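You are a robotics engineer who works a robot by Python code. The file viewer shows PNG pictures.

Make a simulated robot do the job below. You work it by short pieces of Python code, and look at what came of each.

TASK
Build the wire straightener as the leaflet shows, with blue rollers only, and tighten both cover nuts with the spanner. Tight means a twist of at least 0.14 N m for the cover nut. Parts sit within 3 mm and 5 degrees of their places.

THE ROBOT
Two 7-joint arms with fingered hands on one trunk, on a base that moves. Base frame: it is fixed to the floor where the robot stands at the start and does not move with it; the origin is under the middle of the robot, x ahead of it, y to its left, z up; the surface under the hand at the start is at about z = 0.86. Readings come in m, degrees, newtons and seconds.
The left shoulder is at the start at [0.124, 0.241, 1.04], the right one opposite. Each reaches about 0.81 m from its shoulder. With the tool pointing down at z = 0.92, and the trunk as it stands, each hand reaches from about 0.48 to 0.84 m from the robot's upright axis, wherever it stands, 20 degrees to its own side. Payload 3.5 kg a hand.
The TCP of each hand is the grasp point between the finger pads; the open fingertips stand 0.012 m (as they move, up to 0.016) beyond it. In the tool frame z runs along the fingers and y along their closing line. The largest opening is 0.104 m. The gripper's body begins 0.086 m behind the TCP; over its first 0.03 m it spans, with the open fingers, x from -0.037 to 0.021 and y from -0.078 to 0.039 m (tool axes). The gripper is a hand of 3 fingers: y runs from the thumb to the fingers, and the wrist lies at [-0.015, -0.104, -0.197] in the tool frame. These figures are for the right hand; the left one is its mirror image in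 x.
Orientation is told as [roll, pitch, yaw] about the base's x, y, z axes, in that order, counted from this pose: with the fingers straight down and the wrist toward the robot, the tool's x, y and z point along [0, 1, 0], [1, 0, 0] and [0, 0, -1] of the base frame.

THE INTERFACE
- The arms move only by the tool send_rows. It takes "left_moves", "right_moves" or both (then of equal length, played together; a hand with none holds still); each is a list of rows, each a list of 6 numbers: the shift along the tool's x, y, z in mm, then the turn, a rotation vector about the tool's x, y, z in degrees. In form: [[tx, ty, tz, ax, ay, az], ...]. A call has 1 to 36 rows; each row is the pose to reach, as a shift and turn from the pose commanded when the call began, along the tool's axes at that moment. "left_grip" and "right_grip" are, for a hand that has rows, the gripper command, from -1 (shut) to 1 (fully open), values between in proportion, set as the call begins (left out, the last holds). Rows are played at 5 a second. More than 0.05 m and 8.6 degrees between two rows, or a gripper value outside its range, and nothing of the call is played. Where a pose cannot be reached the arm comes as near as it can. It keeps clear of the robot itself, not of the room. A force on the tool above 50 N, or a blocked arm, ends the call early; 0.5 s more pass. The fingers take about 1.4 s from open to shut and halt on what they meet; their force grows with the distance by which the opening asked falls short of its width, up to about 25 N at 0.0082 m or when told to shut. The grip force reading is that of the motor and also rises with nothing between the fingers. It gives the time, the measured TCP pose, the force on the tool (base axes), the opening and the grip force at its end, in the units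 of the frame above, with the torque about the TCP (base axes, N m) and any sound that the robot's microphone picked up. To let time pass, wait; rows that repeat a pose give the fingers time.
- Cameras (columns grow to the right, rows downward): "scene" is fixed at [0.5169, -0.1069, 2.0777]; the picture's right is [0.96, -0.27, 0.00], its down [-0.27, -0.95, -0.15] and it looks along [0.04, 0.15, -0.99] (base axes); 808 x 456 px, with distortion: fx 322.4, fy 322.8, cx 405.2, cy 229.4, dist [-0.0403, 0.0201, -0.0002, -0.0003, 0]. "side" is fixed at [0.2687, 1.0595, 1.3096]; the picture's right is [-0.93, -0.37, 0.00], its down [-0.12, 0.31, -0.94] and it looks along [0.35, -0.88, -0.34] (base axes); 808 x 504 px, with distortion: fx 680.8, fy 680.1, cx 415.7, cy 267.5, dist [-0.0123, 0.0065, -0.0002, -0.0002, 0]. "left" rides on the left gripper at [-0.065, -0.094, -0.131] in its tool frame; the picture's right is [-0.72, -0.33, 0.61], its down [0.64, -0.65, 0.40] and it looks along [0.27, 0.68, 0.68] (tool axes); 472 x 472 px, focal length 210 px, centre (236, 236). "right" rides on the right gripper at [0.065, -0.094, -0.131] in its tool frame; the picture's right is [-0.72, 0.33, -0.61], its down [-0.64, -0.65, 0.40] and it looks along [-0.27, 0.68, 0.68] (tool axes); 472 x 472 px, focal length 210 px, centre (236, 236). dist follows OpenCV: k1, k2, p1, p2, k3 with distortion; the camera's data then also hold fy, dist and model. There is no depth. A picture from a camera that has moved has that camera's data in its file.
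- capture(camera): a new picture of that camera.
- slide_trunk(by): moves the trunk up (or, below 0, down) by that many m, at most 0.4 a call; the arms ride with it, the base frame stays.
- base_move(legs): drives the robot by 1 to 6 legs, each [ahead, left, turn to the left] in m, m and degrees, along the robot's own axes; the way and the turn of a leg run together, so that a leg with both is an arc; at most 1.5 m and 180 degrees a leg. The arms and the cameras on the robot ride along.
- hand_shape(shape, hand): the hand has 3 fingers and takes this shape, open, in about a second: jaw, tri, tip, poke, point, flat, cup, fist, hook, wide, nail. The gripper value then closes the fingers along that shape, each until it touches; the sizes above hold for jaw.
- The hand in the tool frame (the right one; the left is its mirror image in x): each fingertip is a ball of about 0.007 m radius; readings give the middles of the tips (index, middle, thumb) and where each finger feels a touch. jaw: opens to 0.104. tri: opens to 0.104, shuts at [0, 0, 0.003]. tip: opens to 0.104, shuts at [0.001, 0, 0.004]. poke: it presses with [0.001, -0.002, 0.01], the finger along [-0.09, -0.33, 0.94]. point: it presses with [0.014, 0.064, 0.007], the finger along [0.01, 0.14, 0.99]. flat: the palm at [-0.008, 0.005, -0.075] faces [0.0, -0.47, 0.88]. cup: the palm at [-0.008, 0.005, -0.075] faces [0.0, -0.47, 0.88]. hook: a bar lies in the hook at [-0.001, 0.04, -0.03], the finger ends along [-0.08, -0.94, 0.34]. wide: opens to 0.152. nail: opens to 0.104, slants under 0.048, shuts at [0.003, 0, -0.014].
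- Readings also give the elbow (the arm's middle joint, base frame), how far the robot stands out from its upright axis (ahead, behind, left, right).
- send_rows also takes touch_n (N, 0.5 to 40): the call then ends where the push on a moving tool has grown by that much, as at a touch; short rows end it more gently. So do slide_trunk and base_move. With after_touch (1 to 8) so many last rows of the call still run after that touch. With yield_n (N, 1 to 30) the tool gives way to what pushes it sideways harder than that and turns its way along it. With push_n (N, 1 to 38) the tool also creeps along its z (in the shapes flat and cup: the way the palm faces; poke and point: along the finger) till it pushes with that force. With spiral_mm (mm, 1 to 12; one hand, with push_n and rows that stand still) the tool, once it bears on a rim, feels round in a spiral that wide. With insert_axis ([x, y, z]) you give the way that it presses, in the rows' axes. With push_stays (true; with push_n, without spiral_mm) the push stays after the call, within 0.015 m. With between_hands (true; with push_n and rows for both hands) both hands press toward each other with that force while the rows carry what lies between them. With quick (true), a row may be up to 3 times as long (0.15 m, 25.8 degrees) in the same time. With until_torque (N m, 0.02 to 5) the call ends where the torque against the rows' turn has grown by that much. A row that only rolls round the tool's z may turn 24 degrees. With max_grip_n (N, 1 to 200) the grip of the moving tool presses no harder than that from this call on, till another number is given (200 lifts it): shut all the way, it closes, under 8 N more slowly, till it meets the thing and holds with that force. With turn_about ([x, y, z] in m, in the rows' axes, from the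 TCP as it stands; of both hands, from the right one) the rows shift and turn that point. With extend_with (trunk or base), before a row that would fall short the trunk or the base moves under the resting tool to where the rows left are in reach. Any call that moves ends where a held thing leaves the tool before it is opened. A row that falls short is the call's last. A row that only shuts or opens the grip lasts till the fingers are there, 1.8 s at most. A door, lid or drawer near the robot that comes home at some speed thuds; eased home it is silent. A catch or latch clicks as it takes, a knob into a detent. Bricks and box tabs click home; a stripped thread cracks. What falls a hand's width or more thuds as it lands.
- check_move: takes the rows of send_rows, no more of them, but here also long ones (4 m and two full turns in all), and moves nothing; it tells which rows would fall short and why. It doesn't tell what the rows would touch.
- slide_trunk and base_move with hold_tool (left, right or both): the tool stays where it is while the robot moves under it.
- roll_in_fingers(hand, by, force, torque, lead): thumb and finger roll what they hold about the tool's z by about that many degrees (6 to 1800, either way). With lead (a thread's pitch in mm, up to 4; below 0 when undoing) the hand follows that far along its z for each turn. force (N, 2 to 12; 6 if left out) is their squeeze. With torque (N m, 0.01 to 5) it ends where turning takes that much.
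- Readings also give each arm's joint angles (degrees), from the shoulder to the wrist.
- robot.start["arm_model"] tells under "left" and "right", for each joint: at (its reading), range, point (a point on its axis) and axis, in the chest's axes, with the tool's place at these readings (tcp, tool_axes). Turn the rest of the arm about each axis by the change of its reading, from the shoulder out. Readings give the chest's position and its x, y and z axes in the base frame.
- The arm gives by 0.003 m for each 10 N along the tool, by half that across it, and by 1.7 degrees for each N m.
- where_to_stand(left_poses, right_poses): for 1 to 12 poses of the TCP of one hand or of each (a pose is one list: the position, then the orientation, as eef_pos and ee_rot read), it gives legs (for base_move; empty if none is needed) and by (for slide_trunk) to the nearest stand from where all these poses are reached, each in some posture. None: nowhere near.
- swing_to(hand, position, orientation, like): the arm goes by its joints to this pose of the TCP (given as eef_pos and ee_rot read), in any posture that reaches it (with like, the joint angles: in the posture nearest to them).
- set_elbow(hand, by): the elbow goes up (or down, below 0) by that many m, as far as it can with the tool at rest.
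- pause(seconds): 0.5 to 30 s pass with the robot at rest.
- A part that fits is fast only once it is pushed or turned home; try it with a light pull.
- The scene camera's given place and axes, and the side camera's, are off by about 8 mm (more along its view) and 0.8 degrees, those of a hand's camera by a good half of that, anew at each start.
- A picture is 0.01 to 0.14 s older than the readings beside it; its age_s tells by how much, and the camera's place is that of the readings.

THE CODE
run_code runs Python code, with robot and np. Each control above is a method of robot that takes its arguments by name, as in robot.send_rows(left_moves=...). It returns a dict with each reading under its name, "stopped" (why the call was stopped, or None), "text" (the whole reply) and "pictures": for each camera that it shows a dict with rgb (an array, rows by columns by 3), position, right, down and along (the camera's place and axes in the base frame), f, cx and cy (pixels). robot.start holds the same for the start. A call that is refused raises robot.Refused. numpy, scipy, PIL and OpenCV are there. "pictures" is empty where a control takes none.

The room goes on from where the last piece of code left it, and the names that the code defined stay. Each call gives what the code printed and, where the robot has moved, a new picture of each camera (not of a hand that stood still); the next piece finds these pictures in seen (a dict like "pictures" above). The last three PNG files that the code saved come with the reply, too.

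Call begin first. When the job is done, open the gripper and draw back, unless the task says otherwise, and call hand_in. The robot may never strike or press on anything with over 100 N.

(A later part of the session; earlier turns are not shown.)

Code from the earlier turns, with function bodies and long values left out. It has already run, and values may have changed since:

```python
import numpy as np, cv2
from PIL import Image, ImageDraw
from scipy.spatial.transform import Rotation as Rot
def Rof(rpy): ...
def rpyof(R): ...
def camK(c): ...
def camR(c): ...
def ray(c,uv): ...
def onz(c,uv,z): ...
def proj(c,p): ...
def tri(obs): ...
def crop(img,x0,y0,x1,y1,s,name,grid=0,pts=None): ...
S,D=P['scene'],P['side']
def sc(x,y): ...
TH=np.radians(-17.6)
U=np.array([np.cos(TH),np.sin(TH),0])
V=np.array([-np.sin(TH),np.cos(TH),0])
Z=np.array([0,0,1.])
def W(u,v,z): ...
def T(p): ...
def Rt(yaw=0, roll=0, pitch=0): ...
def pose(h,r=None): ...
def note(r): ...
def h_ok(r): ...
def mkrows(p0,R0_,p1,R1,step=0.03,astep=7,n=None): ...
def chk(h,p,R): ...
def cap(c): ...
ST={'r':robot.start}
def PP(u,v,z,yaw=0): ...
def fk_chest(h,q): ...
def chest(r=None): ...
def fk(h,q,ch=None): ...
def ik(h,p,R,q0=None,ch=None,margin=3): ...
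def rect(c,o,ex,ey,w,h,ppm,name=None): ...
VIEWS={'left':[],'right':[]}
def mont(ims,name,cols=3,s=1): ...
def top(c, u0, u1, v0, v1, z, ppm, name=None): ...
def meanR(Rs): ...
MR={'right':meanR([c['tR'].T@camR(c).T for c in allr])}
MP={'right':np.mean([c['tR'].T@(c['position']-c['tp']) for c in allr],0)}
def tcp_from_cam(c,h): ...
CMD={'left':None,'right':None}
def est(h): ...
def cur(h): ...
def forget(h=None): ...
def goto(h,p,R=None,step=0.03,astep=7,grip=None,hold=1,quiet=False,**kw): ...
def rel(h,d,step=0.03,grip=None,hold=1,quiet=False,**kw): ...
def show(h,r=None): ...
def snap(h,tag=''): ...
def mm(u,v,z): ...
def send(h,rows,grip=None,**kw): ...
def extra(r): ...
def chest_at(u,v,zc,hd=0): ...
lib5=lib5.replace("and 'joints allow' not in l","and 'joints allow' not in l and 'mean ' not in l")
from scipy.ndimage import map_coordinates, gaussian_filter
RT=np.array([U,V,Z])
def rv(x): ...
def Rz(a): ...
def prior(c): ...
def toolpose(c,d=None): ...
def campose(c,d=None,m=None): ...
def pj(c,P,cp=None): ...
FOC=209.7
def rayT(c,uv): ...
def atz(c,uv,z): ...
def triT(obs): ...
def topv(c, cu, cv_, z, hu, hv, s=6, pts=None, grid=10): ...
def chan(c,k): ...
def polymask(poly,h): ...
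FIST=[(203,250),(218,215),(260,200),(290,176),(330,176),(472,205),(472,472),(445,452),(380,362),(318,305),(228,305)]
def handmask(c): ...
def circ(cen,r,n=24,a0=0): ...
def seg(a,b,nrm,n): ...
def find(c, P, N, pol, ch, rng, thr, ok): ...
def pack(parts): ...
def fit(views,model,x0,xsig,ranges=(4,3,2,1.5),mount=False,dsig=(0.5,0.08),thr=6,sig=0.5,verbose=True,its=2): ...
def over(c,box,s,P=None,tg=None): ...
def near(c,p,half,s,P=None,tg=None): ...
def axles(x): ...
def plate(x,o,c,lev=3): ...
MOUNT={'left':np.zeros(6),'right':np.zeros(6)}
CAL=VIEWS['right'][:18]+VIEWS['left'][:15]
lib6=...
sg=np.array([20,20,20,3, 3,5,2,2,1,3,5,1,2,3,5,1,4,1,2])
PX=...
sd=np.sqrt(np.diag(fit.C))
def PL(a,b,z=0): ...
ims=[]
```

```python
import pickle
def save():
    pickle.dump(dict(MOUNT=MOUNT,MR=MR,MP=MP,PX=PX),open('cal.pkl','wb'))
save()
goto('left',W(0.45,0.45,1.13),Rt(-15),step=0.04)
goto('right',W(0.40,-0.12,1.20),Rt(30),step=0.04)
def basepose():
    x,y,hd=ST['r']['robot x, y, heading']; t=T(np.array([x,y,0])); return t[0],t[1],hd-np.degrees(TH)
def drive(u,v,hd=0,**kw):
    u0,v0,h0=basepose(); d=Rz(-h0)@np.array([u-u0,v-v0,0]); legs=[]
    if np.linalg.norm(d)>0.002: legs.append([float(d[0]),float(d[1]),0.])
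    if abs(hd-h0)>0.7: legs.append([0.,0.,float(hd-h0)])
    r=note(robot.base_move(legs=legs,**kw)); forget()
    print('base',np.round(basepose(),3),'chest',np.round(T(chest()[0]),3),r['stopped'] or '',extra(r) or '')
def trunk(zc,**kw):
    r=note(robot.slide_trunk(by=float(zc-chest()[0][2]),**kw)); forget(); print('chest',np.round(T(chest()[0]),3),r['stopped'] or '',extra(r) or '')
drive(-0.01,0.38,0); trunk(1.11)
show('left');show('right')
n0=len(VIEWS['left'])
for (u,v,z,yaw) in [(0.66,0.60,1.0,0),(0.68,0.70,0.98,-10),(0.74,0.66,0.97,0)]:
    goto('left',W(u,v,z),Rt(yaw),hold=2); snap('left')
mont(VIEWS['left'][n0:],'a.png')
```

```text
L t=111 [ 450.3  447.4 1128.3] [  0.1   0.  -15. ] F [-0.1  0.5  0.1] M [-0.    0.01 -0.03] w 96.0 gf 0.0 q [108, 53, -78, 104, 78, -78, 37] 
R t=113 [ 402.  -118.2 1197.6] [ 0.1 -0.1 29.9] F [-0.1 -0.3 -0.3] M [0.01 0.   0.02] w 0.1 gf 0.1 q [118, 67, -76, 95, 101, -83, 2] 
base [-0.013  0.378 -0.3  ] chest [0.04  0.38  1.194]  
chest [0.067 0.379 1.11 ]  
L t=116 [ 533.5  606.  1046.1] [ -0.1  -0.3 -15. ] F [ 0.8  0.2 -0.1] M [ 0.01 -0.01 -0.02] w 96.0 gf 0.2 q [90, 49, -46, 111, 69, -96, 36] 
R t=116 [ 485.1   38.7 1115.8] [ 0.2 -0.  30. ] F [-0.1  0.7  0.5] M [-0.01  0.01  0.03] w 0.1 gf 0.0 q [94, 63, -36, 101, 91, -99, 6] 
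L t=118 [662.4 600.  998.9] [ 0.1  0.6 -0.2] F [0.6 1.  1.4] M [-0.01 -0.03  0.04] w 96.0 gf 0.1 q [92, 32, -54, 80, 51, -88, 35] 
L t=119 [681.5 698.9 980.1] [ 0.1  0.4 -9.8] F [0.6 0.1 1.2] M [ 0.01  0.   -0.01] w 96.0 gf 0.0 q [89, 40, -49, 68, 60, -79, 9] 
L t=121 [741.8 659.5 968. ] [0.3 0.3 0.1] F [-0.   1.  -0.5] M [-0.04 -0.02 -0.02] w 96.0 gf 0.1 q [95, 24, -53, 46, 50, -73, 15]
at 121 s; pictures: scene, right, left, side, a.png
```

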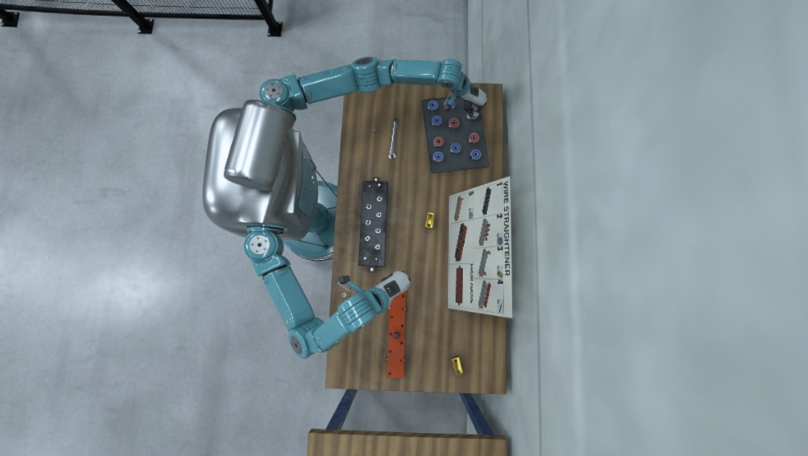

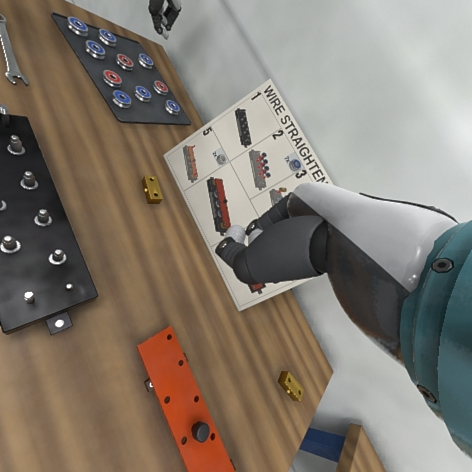

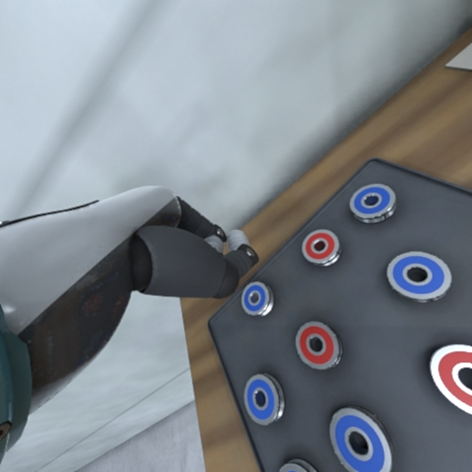

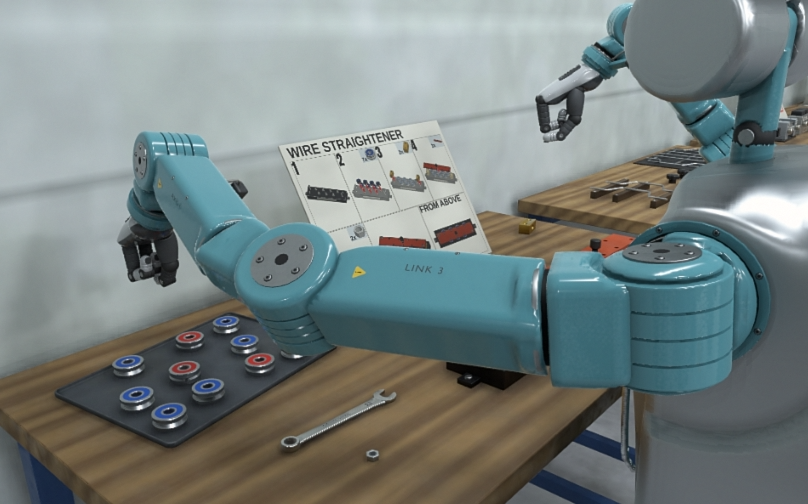

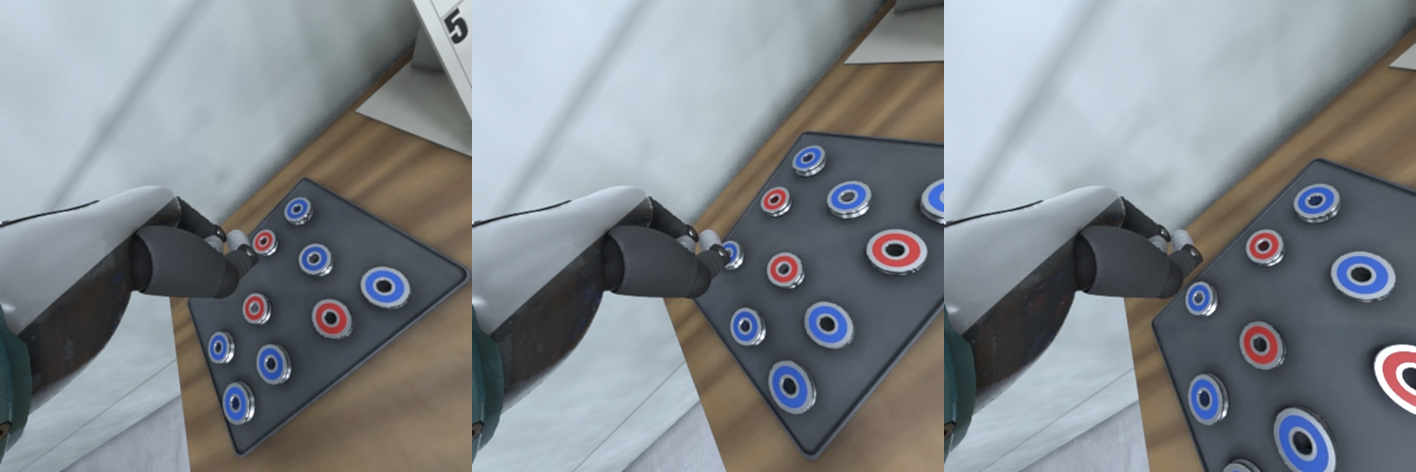

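```python
RV=VIEWS['left'][n0:]
c=RV[0]
uvs=[(384,287),(315,259),(298,209),(272,363),(238,402),(220,347)]
init=[atz(c,uv,877) for uv in uvs]+[atz(RV[2],(256,298),877)]
print(np.round(init,1))
print(triT([(RV[0],(315,259)),(RV[1],(376,198)),(RV[2],(418,274)),(VIEWS['left'][0],(142,333))]))
def ring(cen,ro,ri,n=24):
    P,N=circ(cen,ro,n); Q,M=circ(cen,ri,n//2*1)
    return [(P,N,-1,'b',True,1.),(Q,M,1,'b',True,1.)]
def rollers_model(x,o,c):
    parts=[]
    for k in range((len(x)-3)//2): parts+=ring([x[3+2*k],x[4+2*k],x[0]],x[1],x[2])
    return pack(parts)
x0=np.r_[877,14,8,np.array(init)[:,:2].ravel()]
vs=RV+[VIEWS['left'][i] for i in (0,1,9,10,12,14)]+[VIEWS['right'][i] for i in (3,9,13)]
RX=fit(vs,rollers_model,x0,[10,3,3]+[10]*14,ranges=(4,3,2,1.5),thr=10,dsig=(0.4,0.05))
ROL=RX[3:].reshape(-1,2); print(ROL)
mont([topv(RV[0],*ROL[0],RX[0],30,30,8),topv(RV[2],*ROL[1],RX[0],30,30,8),topv(RV[1],*ROL[4],RX[0],30,30,8),topv(VIEWS['right'][13],*ROL[0],RX[0],30,30,8),np.array(crop(D,140,380,200,440,8,None)),np.array(crop(D,100,335,160,395,8,None))],'a.png')
```

```text
[[631.3 518.2 877. ]
 [698.7 553.8 877. ]
 [777.9 528.  877. ]
 [626.3 667.2 877. ]
 [610.1 730.6 877. ]
 [677.5 734.7 877. ]
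 [768.1 696.1 877. ]]
(array([698.6867, 554.3874, 878.7291]), [array([-0.8, -0.1]), array([ 0.6, -0.8]), array([-0.4,  1. ]), array([ 0.4, -0.3])])
fit n 1894 med|r| 0.23 x [880.07  15.82   8.8  632.42 517.89 700.01 554.22 778.81 529.24 627.07 667.83 611.12 733.15 678.79 736.27 769.7  697.04] sd [0.22 0.03 0.03 0.22 0.16 0.26 0.18 0.33 0.18 0.22 0.23 0.22 0.29 0.26 0.29 0.34 0.28]
[[632.4188 517.8888]
 [700.0076 554.2236]
 [778.8117 529.2406]
 [627.0691 667.8283]
 [611.1162 733.1463]
 [678.785  736.2716]
 [769.6961 697.0437]]
at 121 s; pictures: a.png
```

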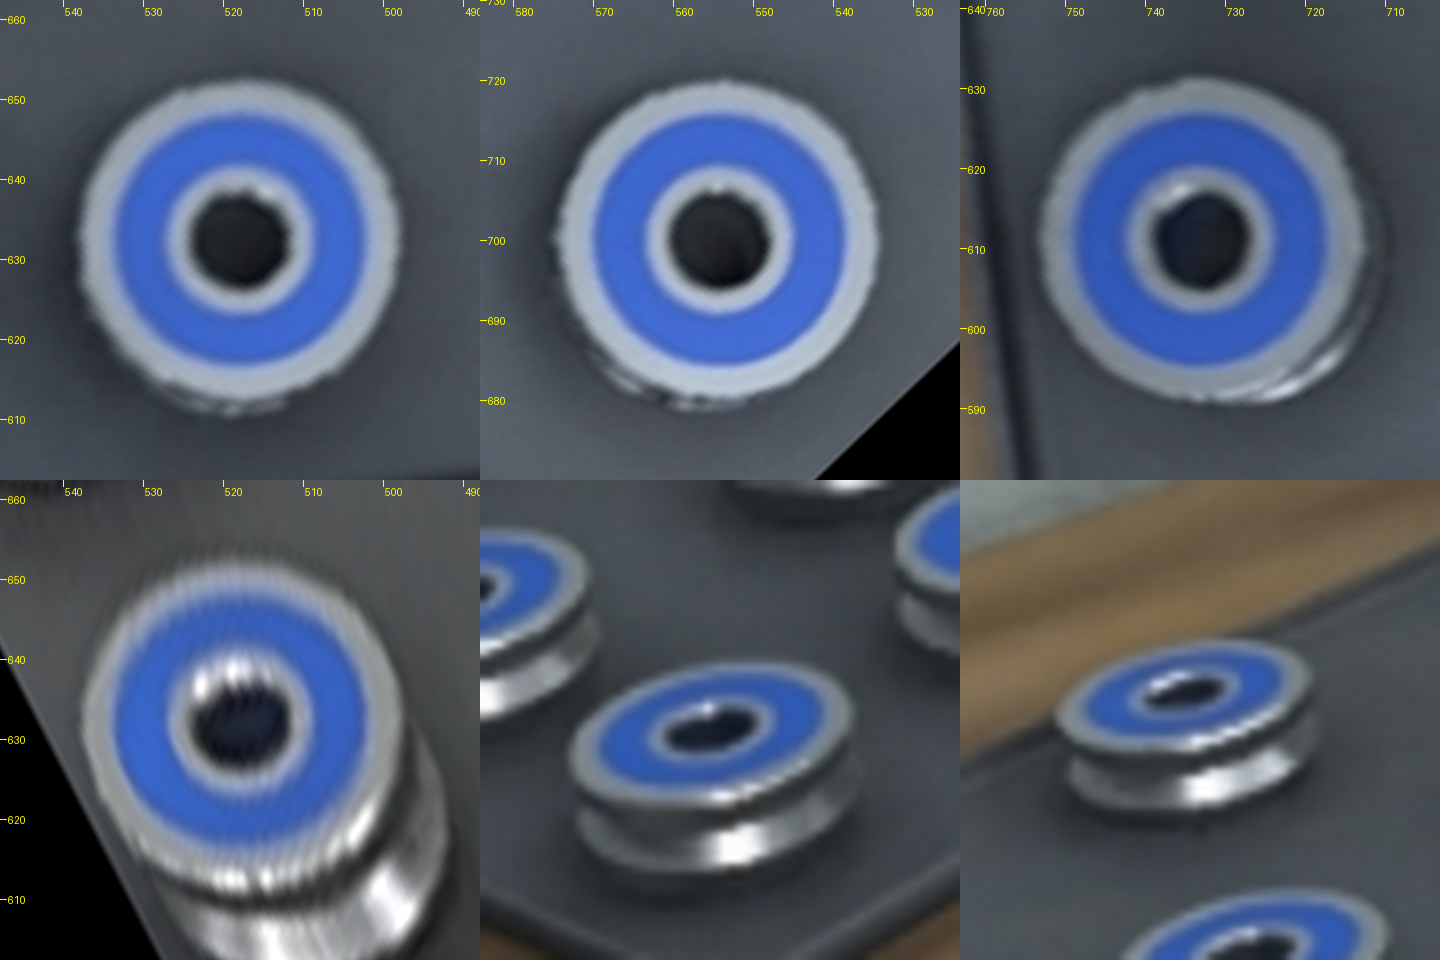

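```python
goto('left',mm(632,560,980),Rt(0))
ims=[]
for sh in ('jaw','tip','nail','tri'):
    note(robot.hand_shape(shape=sh,hand='left'))
    for w in (60,38,20,12):
        r=send('left',[[0]*6]*2,grip=w/52-1)
        print(sh,w,r['left_width'],(np.array(r['left_fingertips'])*1000).round(1).tolist(),r['left_gripper_force'])
        if w in (38,12): ims.append(np.array(crop(snap('left',sh+str(w)),150,150,330,330,2.2,None)))
send('left',[[0]*6]*2,grip=58/52-1)
mont(ims,'a.png',cols=4)
```

```text
L t=122 [632.3 560.9 979.1] [0.3 0.2 0. ] F [-0.9 -0.8 -0.4] M [ 0.05 -0.    0.03] w 96.0 gf 0.2 q [88, 32, -55, 91, 48, -92, 45] 
jaw 60 0.061 [[-5.6, 36.5, 4.5], [11.7, 36.6, 3.9], [0.2, -38.2, 3.4]] 0.0
jaw 38 0.0388 [[-5.8, 26.1, 4.0], [10.9, 25.8, 4.0], [0.3, -27.5, 3.1]] 0.0
jaw 20 0.0176 [[-6.0, 17.4, 3.8], [11.4, 17.1, 3.7], [-0.4, -17.2, 2.4]] 0.0
jaw 12 0.0105 [[-5.2, 11.2, 3.7], [11.1, 13.4, 5.0], [0.2, -13.1, 3.1]] 0.0
tip 60 0.0594 [[0.5, 36.7, 4.4], [8.6, -4.1, -46.8], [0.3, -36.3, 2.8]] 0.0
tip 38 0.035 [[0.1, 26.2, 3.9], [8.6, -4.1, -46.8], [0.2, -26.4, 3.1]] 0.1
tip 20 0.0198 [[0.4, 16.1, 4.4], [8.6, -4.1, -46.8], [-0.6, -16.5, 2.4]] 0.1
tip 12 0.0119 [[-0.4, 9.5, 1.9], [9.6, -3.8, -48.6], [-0.2, -9.8, 2.1]] 0.1
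nail 60 0.0601 [[0.6, 37.4, -5.1], [8.0, -3.6, -47.1], [0.0, -37.5, -5.8]] 0.1
nail 38 0.0376 [[-2.5, 25.7, -13.5], [8.0, -3.6, -47.1], [-1.7, -26.9, -15.0]] 0.1
nail 20 0.0203 [[-1.7, 16.8, -14.3], [8.0, -3.6, -47.1], [-1.7, -17.9, -15.7]] 0.1
nail 12 0.0125 [[-2.7, 13.0, -13.7], [8.0, -3.6, -47.1], [-3.6, -13.9, -14.5]] 0.0
tri 60 0.0594 [[-7.5, 36.7, 4.0], [9.3, 36.7, 3.6], [0.3, -38.1, 3.1]] 0.2
tri 38 0.0377 [[-7.9, 25.0, 4.2], [9.6, 25.8, 4.4], [0.6, -25.4, 3.0]] 0.0
tri 20 0.019 [[-7.9, 16.8, 4.2], [8.5, 16.7, 3.9], [-0.5, -18.5, 3.1]] 0.0
tri 12 0.0109 [[-8.1, 13.1, 4.5], [8.9, 12.1, 3.8], [0.3, -13.6, 3.0]] 0.1
at 150 s; pictures: scene, left, side, a.png
```

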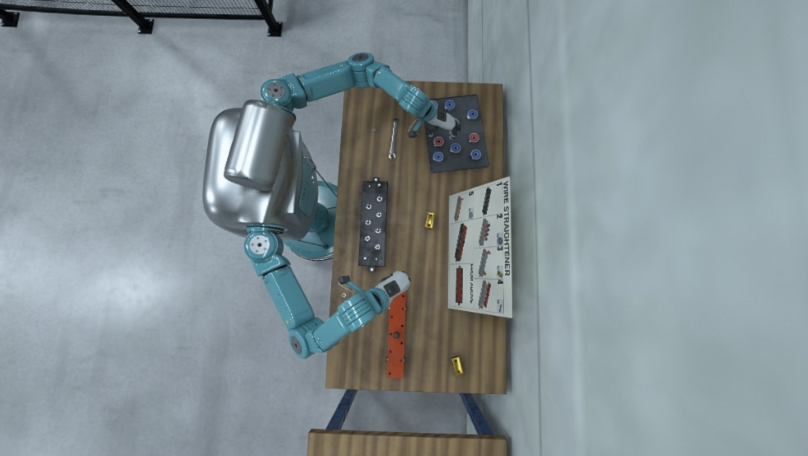

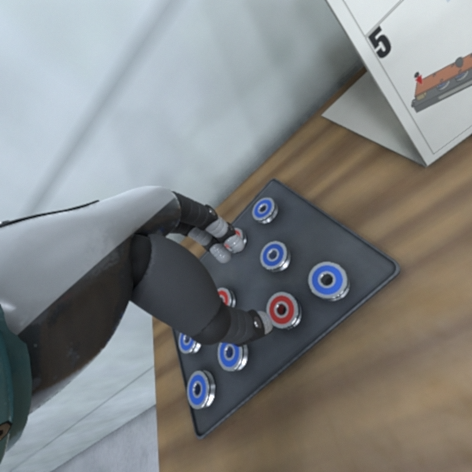

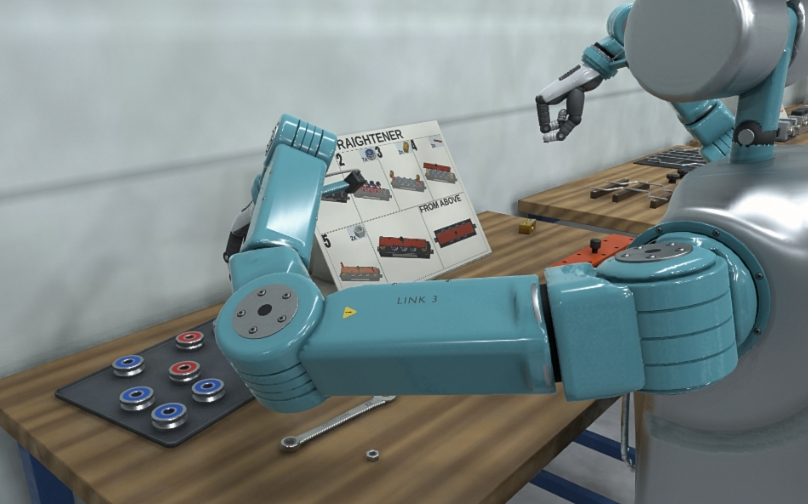

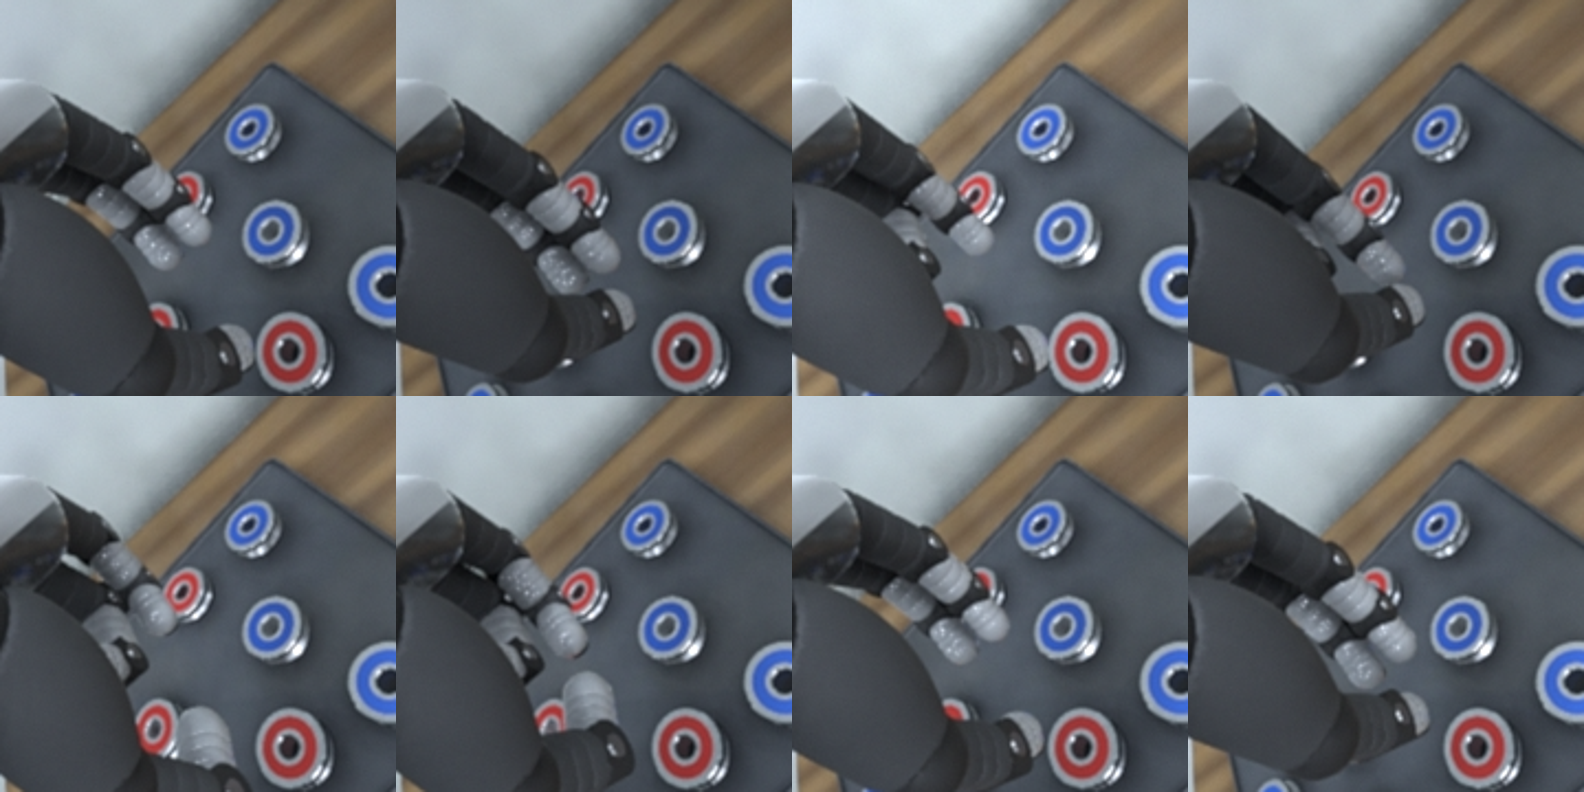

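```python
lib7=r'''
def fingermask(c):
    h=c['h']; m=np.zeros((472,472),np.uint8); mir=(lambda p:(471-p[0],p[1])) if h=='right' else (lambda p:p)
    I=lambda p:tuple(int(round(a)) for a in p)
    cv2.fillPoly(m,[np.array([mir(p) for p in [(0,212),(150,180),(182,186),(186,222),(150,250),(135,305),(90,368),(28,415),(20,455),(0,465)]],np.int32)],1)
    cp=(MP[h]*1000+MOUNT[h][:3],rv(MOUNT[h][3:])@MR[h]); tips=pj(c,np.array(c['tips'])*1000,cp); sg=-1 if h=='right' else 1
    for k in (0,1):
        cv2.line(m,I(mir((172,205) if k==0 else (160,222))),I(tips[k]+[-14*sg,-16]),1,30); cv2.line(m,I(tips[k]+[-14*sg,-16]),I(tips[k]),1,24)
    kn=tips[2]+([12*sg,42] if c['shape']=='nail' else [-46*sg,16])
    cv2.line(m,I(mir((155,268))),I(kn+[-14*sg,-14]),1,74); cv2.line(m,I(kn),I(tips[2]+([0,10] if c['shape']=='nail' else [-12*sg,4])),1,38); cv2.circle(m,I(tips[2]),14,1,-1)
    return m.astype(bool)
def snap(h,tag=''):
    c=dict(robot.capture(camera=h)['pictures'][h])
    c['tp'],c['tR']=pose(h); c['tag']=tag; c['h']=h; c['q']=ST['r'][h+'_joint angles']; c['tips']=ST['r'][h+'_fingertips']
    c['fp'],c['fR'],_=fk(h,c['q']); c['cmd']=CMD[h]; c['shape']=ST['r'][h+'_shape']; c['w']=ST['r'][h+'_width']
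    VIEWS[h].append(c); return c
def G(w): return w/52-1
def tips(h): return (np.array(ST['r'][h+'_fingertips'])*1000).round(1).tolist()
def mv(h,du=0,dv=0,dz=0,step=30,**kw): return rel(h,(du/1000,dv/1000,dz/1000),step=step/1000,**kw)
def mf(h):
    r=ST['r']; return np.round(T(np.array(r.get(h+'_mean force',r[h+'_ft_force']))),2)
def grip(h,w,n=2,**kw):
    r=send(h,[[0]*6]*n,grip=max(-1,G(w)),**kw); show(h); return r
'''
open('lib7.py','w').write(lib7); exec(lib7)
goto('left',mm(*ROL[0],905),Rt(0),hold=2)
c=snap('left')
def one_roller(x,o,c): return pack(ring(x[:3],15.82,8.8))
x=fit([c],one_roller,[*ROL[0],880.07],[5,5,0],ranges=(3,2,1.5),thr=10,dsig=None)
print(x-toolpose(c)[0])
im=c['rgb'].copy(); im[handmask(c)]//=2
mont([im,near(c,x,59,4,one_roller(x,None,c)[0],c['last'][0])],'a.png',cols=2)
r=goto('left',mm(*ROL[0],868),Rt(0),step=0.003,touch_n=2,hold=0)
print(tips('left'))
```

```text
L t=151 [631.8 520.7 902.9] [0.3 0.2 0.1] F [ 0.5 -0.  -0.8] M [ 0.04  0.01 -0.01] w 56.7 gf 0.0 q [82, 28, -60, 91, 41, -86, 51] 
fit n 36 med|r| 0.09 x [632.25 518.55 880.07] sd [0.12 0.12]
[ -0.089   -2.1202 -22.8538]
  >> left_touch: [-, -, [0.0004, -0.0352, 0.0098]]
  >> stopped in row 11 (left hand): the force on the tool changed by as much as was asked; the commanded pose now lies on the row's line, as far along as the tool got
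L t=154 [631.6 518.6 878.1] [0.2 0.3 0. ] F [0.1 0.3 0.7] M [ 0.01  0.   -0.03] w 58.6 gf 0.0 q [79, 28, -61, 90, 39, -84, 52] STOP: stopped in row 11 (left hand): the force on the tool changed by as much as was asked; the commanded pose now lies on the row's line, as far along as the tool got
[[-8.7, 36.6, 4.0], [10.1, 36.1, 4.6], [-0.1, -36.9, 2.8]]
at 154 s; pictures: scene, left, side, a.png
```

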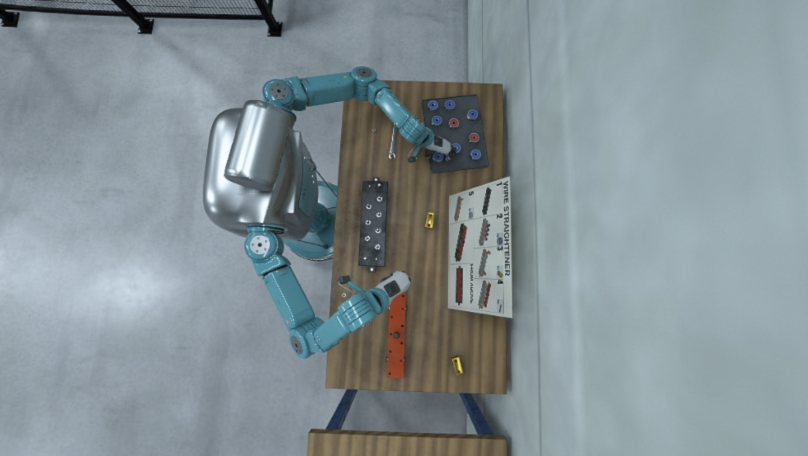

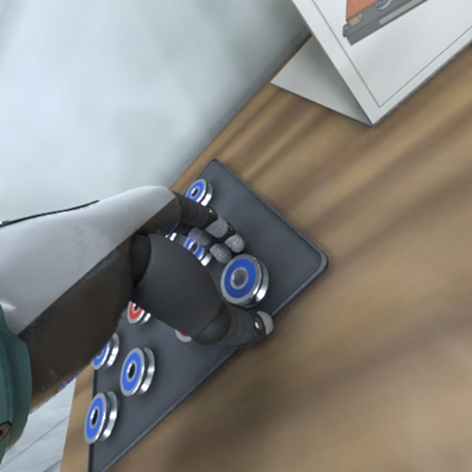

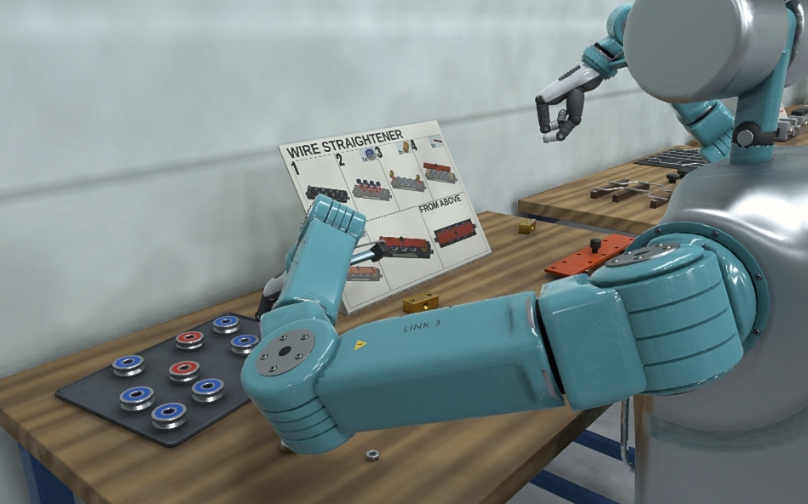

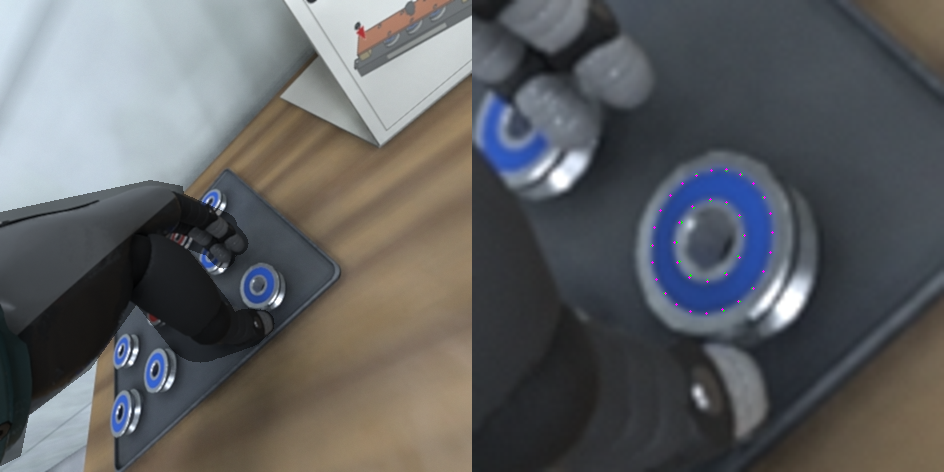

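```python
mv('left',dz=3)
grip('left',48)
goto('left',mm(633,518,881),Rt(0))
r=goto('left',mm(633,518,868),Rt(0),step=0.002,touch_n=2,hold=0)
print(tips('left'))
c=snap('left'); x=fit([c],one_roller,[*ROL[0],880.07],[5,5,0],ranges=(3,2,1.5),thr=10,dsig=None)
print(x-toolpose(c)[0])
mont([near(c,x,59,6),topv(RV[0],632,518,866,59,59,6)],'a.png',cols=2)
```

```text
L t=154 [630.3 518.6 879.8] [0.3 0.3 0.1] F [-0.  -0.3  0.5] M [ 0.01 -0.01  0.  ] w 58.6 gf 0.1 q [79, 28, -61, 91, 39, -84, 52] 
L t=155 [630.6 518.8 879.8] [0.3 0.3 0.1] F [-0.5 -0.1 -0.4] M [ 0.01 -0.01 -0.02] w 46.9 gf 0.1 q [79, 28, -61, 91, 39, -84, 52] 
L t=156 [631.3 517.3 881. ] [0.3 0.2 0. ] F [0.8 0.4 0.6] M [ 0.01  0.01 -0.02] w 48.2 gf 0.0 q [79, 27, -61, 90, 39, -84, 52] 
  >> stopped in row 3 (left hand): the force on the tool changed by as much as was asked; the commanded pose now lies on the row's line, as far along as the tool got
L t=157 [631.7 518.1 879.2] [0.3 0.3 0. ] F [ 0.4 -0.5  0. ] M [ 0.03 -0.03  0.01] w 47.7 gf 0.1 q [79, 27, -61, 90, 39, -84, 52] STOP: stopped in row 3 (left hand): the force on the tool changed by as much as was asked; the commanded pose now lies on the row's line, as far along as the tool got
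[[-9.3, 31.0, 3.9], [9.2, 31.3, 3.8], [-0.1, -32.1, 2.6]]
fit n 34 med|r| 0.15 x [632.2  518.35 880.07] sd [0.13 0.12]
[-0.1248  0.5363  1.1514]
at 157 s; pictures: scene, left, side, a.png
```

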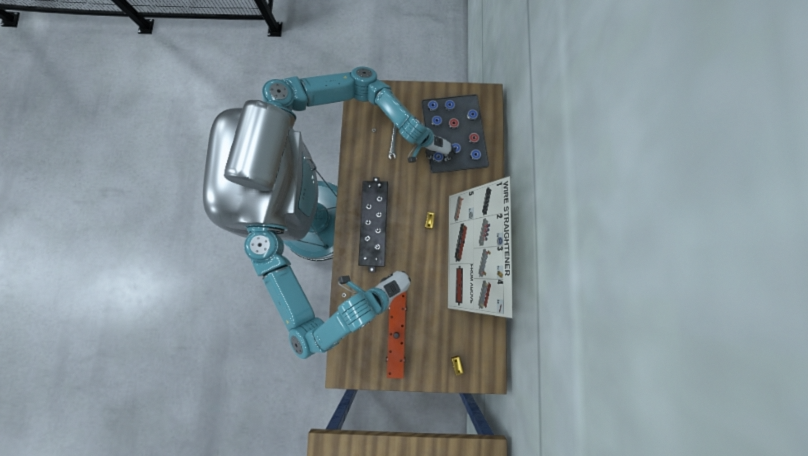

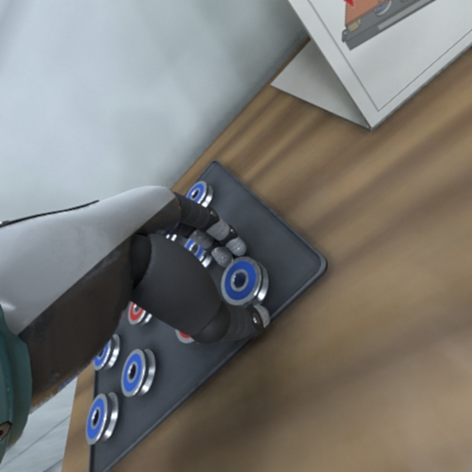

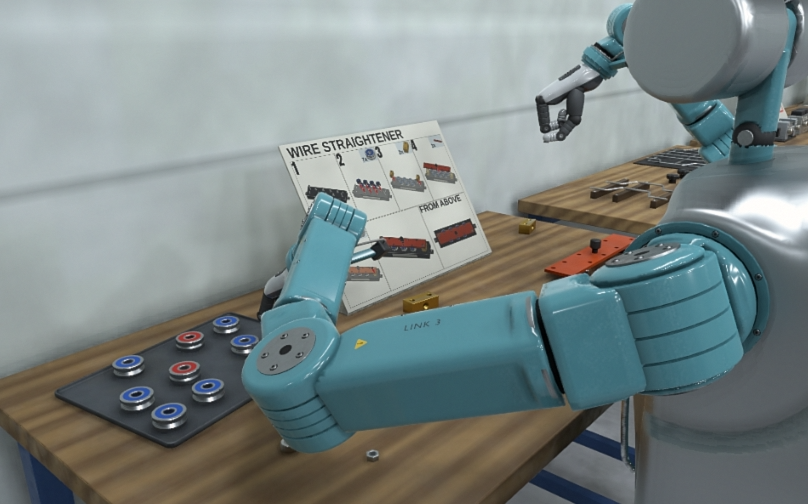

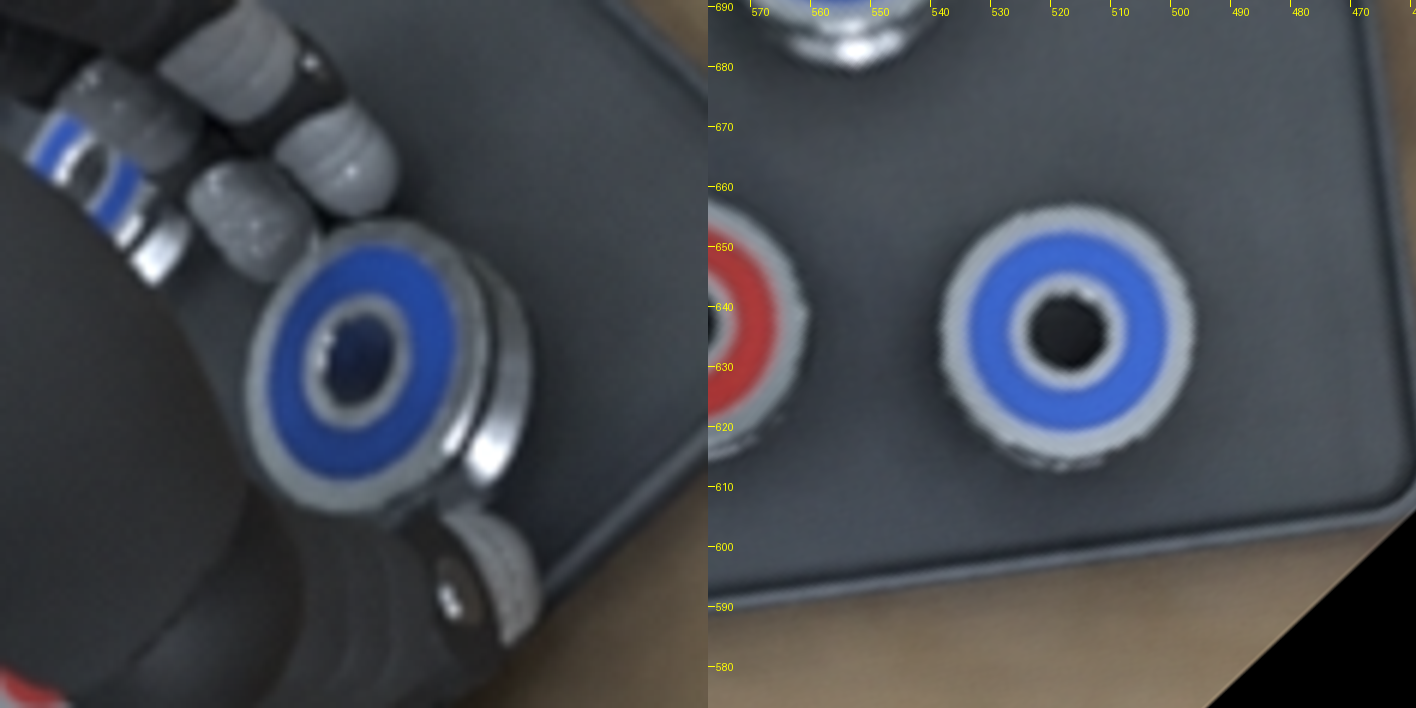

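```python
mv('left',dz=0.5)
grip('left',0,max_grip_n=10); print(tips('left'))
c1=snap('left'); x=fit([c1],one_roller,[*ROL[0],880.07],[5,5,0],ranges=(3,2,1.5),thr=10,dsig=None)
p,R=toolpose(c1); print('in tool',R.T@(x-p))
mv('left',dz=30,step=8,hold=2); print(tips('left'))
c2=snap('left'); p,R=toolpose(c2)
def held_roller(x,o,c):
    # x in tool axes: centre of the top face, tilt about x and y
    p,R=toolpose(c); Rr=R@rv([x[3],x[4],0])@np.diag([1,-1,-1.]); P,N,pol,ch,ok,w=pack(ring([0,0,0],15.82,8.8,48))
    return p+R@x[:3]+P@Rr.T,N@Rr.T,pol,ch,ok,w
y=fit([c2],held_roller,[0,0,-1,0,0],[4,4,4,5,5],ranges=(3,2,1.5),thr=10,dsig=None,sig=0.25)
y=fit([c1],held_roller,[0,0,-1,0,0],[4,4,4,5,5],ranges=(3,2,1.5),thr=10,dsig=None,sig=0.25)
mont([near(c1,x,59,6),near(c2,p,59,6,None,c2['last'][0])],'a.png',cols=2)
```

```text
>> left_touch: [-, -, [-0.0028, -0.0359, 0.0122]]
L t=158 [633.3 516.9 880. ] [0.3 0.2 0. ] F [-0.1  0.3  0.9] M [0.02 0.03 0.  ] w 48.1 gf 0.1 q [79, 27, -61, 90, 39, -84, 51] 
  >> left_touch: [[-0.0062, 0.0173, 0.0033], [0.0063, 0.0175, 0.0037], [-0.0008, -0.0204, 0.0024]]
L t=159 [633.2 516.9 879.5] [0.3 0.3 0. ] F [ 0.6  0.8 -0.4] M [ 0.    0.02 -0.03] w 32.9 gf 9.7 q [79, 27, -61, 90, 39, -84, 51] 
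[[-8.5, 21.2, 3.5], [9.2, 22.9, 4.3], [0.3, -26.6, 3.1]]
fit n 20 med|r| 0.23 x [632.65 517.78 880.07] sd [0.19 0.15]
in tool [ 1.0438 -0.9486 -0.452 ]
  >> left_touch: [[-0.0058, 0.0175, 0.0035], [0.0061, 0.0174, 0.0044], [0.0001, -0.0196, 0.0029]]
L t=161 [632.8 516.  910. ] [0.3 0.2 0.1] F [-0.7  0.2 -1.2] M [-0.    0.01 -0.02] w 33.1 gf 10.5 q [82, 27, -59, 90, 41, -87, 51] 
[[-8.5, 21.2, 3.5], [9.2, 22.9, 4.3], [0.3, -26.6, 3.1]]
fit n 42 med|r| 0.19 x [-0.73 -3.7  -4.21  0.48 -3.04] sd [0.4  0.54 0.79 0.64 0.62]
fit n 41 med|r| 0.19 x [-0.72 -3.41 -4.08  0.59 -2.17] sd [0.4  0.54 0.8  0.67 0.63]
at 161 s; pictures: scene, left, side, a.png
```

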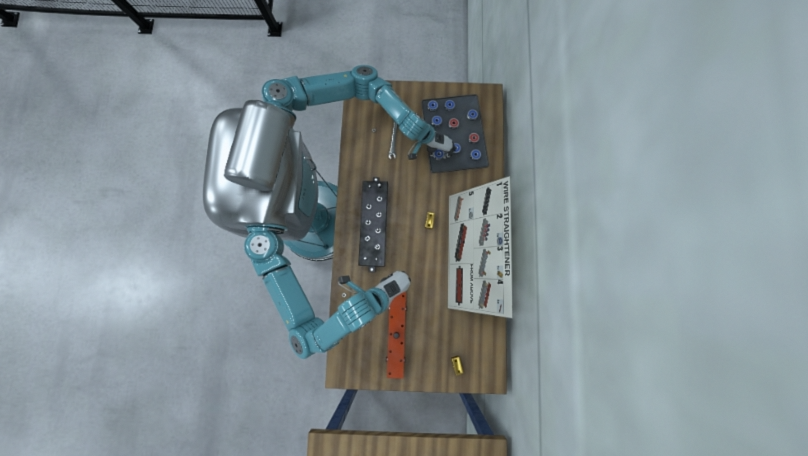

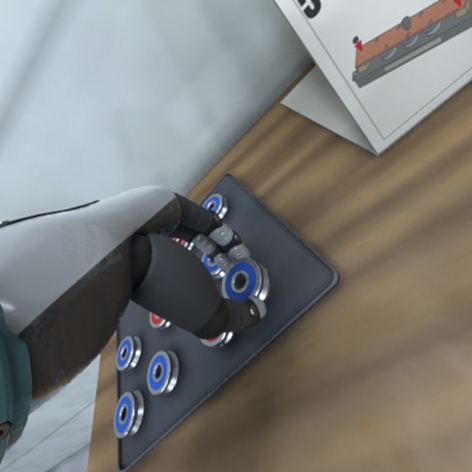

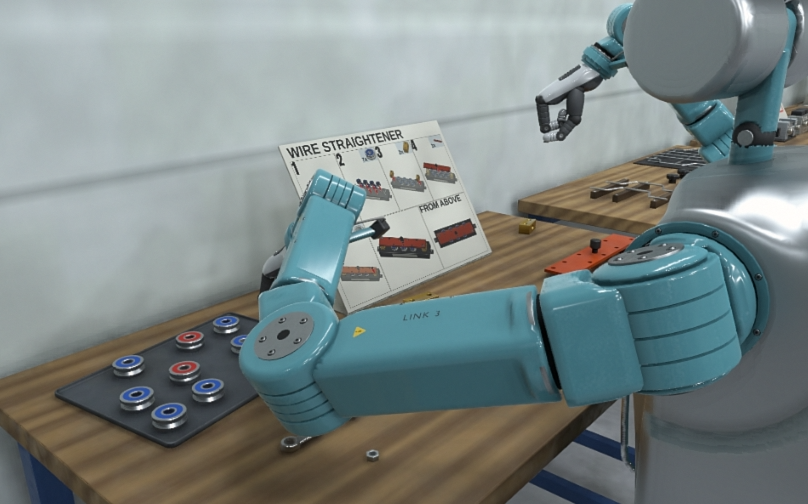

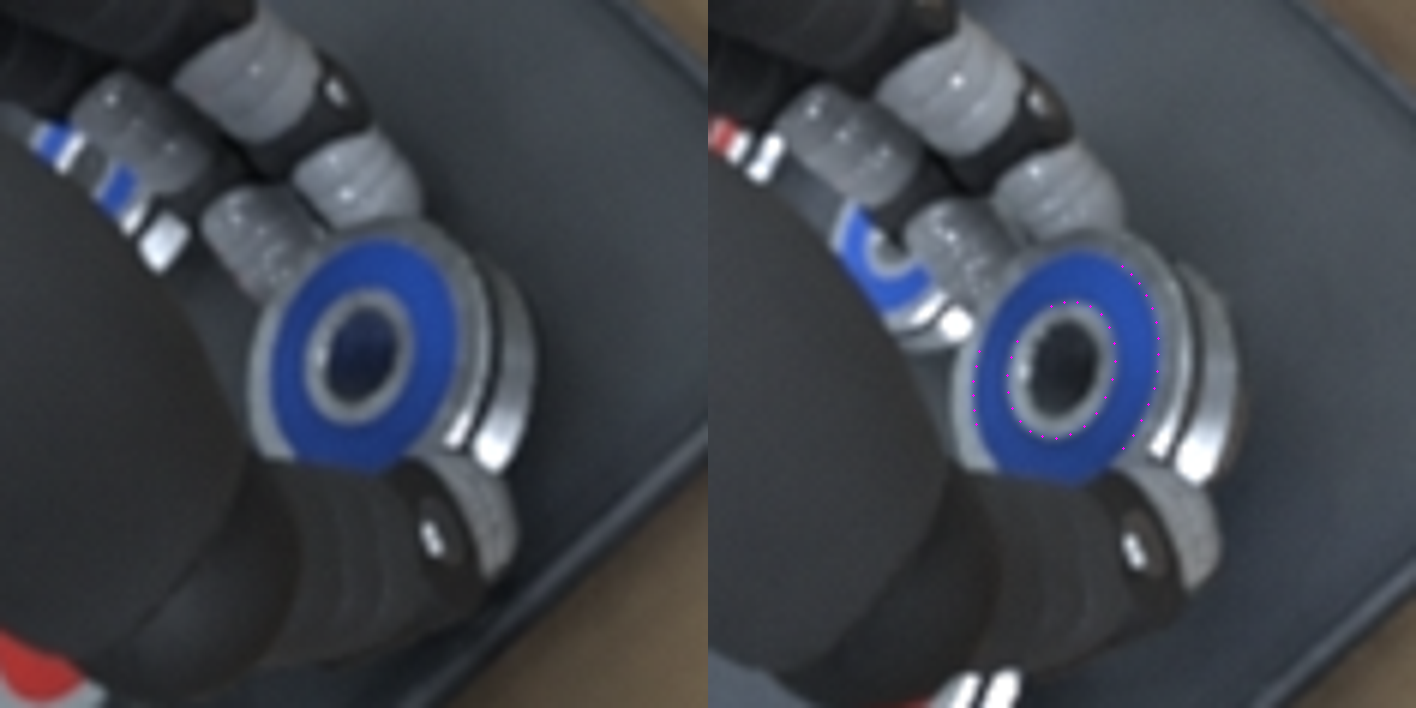

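```python
AX=[PL(a,b) for a,b in axles(PX)]; print(np.round(AX,1))
goto('left',mm(600,500,975),Rt(-15))
for k in range(7):
    for yaw in ((-2,-85) if k<4 else (-35,-60)):
        q,e=ik('left',mm(*AX[k][:2],935),Rt(yaw))
        print(k,yaw,np.round(q),round(e,1),'|',chk('left',mm(*AX[k][:2],935),Rt(yaw)).split('\n')[0][:230])
```

```text
[[410.8 343.  888.5]
 [409.9 283.1 888.5]
 [409.  223.1 888.5]
 [408.1 163.1 888.5]
 [371.4 313.6 888.5]
 [370.5 253.7 888.5]
 [369.6 193.7 888.5]]
  >> left_touch: [[-0.0049, 0.0178, 0.0037], [0.0059, 0.0183, 0.0037], [0.0001, -0.02, 0.0033]]
L t=162 [601.4 499.4 973.3] [  0.1  -0.5 -15.2] F [-0.9  0.  -1.4] M [-0.03  0.   -0.01] w 33.1 gf 9.8 q [86, 29, -55, 97, 52, -89, 39] 
0 -2 [ 102.    7.  -84.  120.   56. -108.  104.] 0.0 | every row is in reach
0 -85 [ 78.  18. -58. 112.  76. -83.  -1.] 0.0 | every row is in reach
1 -2 [ 104.   -4.  -86.  109.   57. -105.  105.] 0.0 | every row is in reach
1 -85 [ 85.  10. -66. 104.  75. -77.   3.] 0.0 | every row is in reach
2 -2 [  99.  -15.  -82.   95.   50. -108.   99.] 0.0 | every row is in reach
2 -85 [100.   3. -82.  94.  84. -61.   7.] 0.0 | every row is in reach
3 -2 [109. -20. -90.  86.  60. -92. 103.] 19.3 | left hand would fall short: row 8 (row 8: joint 2 at its end (1 is at the shoulder); short by 0.013 m and 0.0 degrees; no clear posture reaches the last pose from here; it does with the base -0.071 m ahead and -0.071 to the left; 
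3 -85 [100.  -9. -82.  81.  83. -61.   5.] 0.0 | every row is in reach
4 -35 [ 95.  10. -78. 127.  53. -95.  75.] 0.0 | every row is in reach
4 -60 [ 86.  15. -70. 125.  59. -85.  43.] 0.0 | every row is in reach
5 -35 [106.  -0. -87. 115.  58. -85.  82.] 0.0 | every row is in reach
5 -60 [ 98.   6. -81. 115.  62. -75.  50.] 0.0 | every row is in reach
6 -35 [ 99. -12. -83. 102.  52. -90.  76.] 0.0 | every row is in reach
6 -60 [102.  -5. -84. 103.  62. -71.  51.] 0.0 | every row is in reach
at 162 s; pictures: scene, left, side
```

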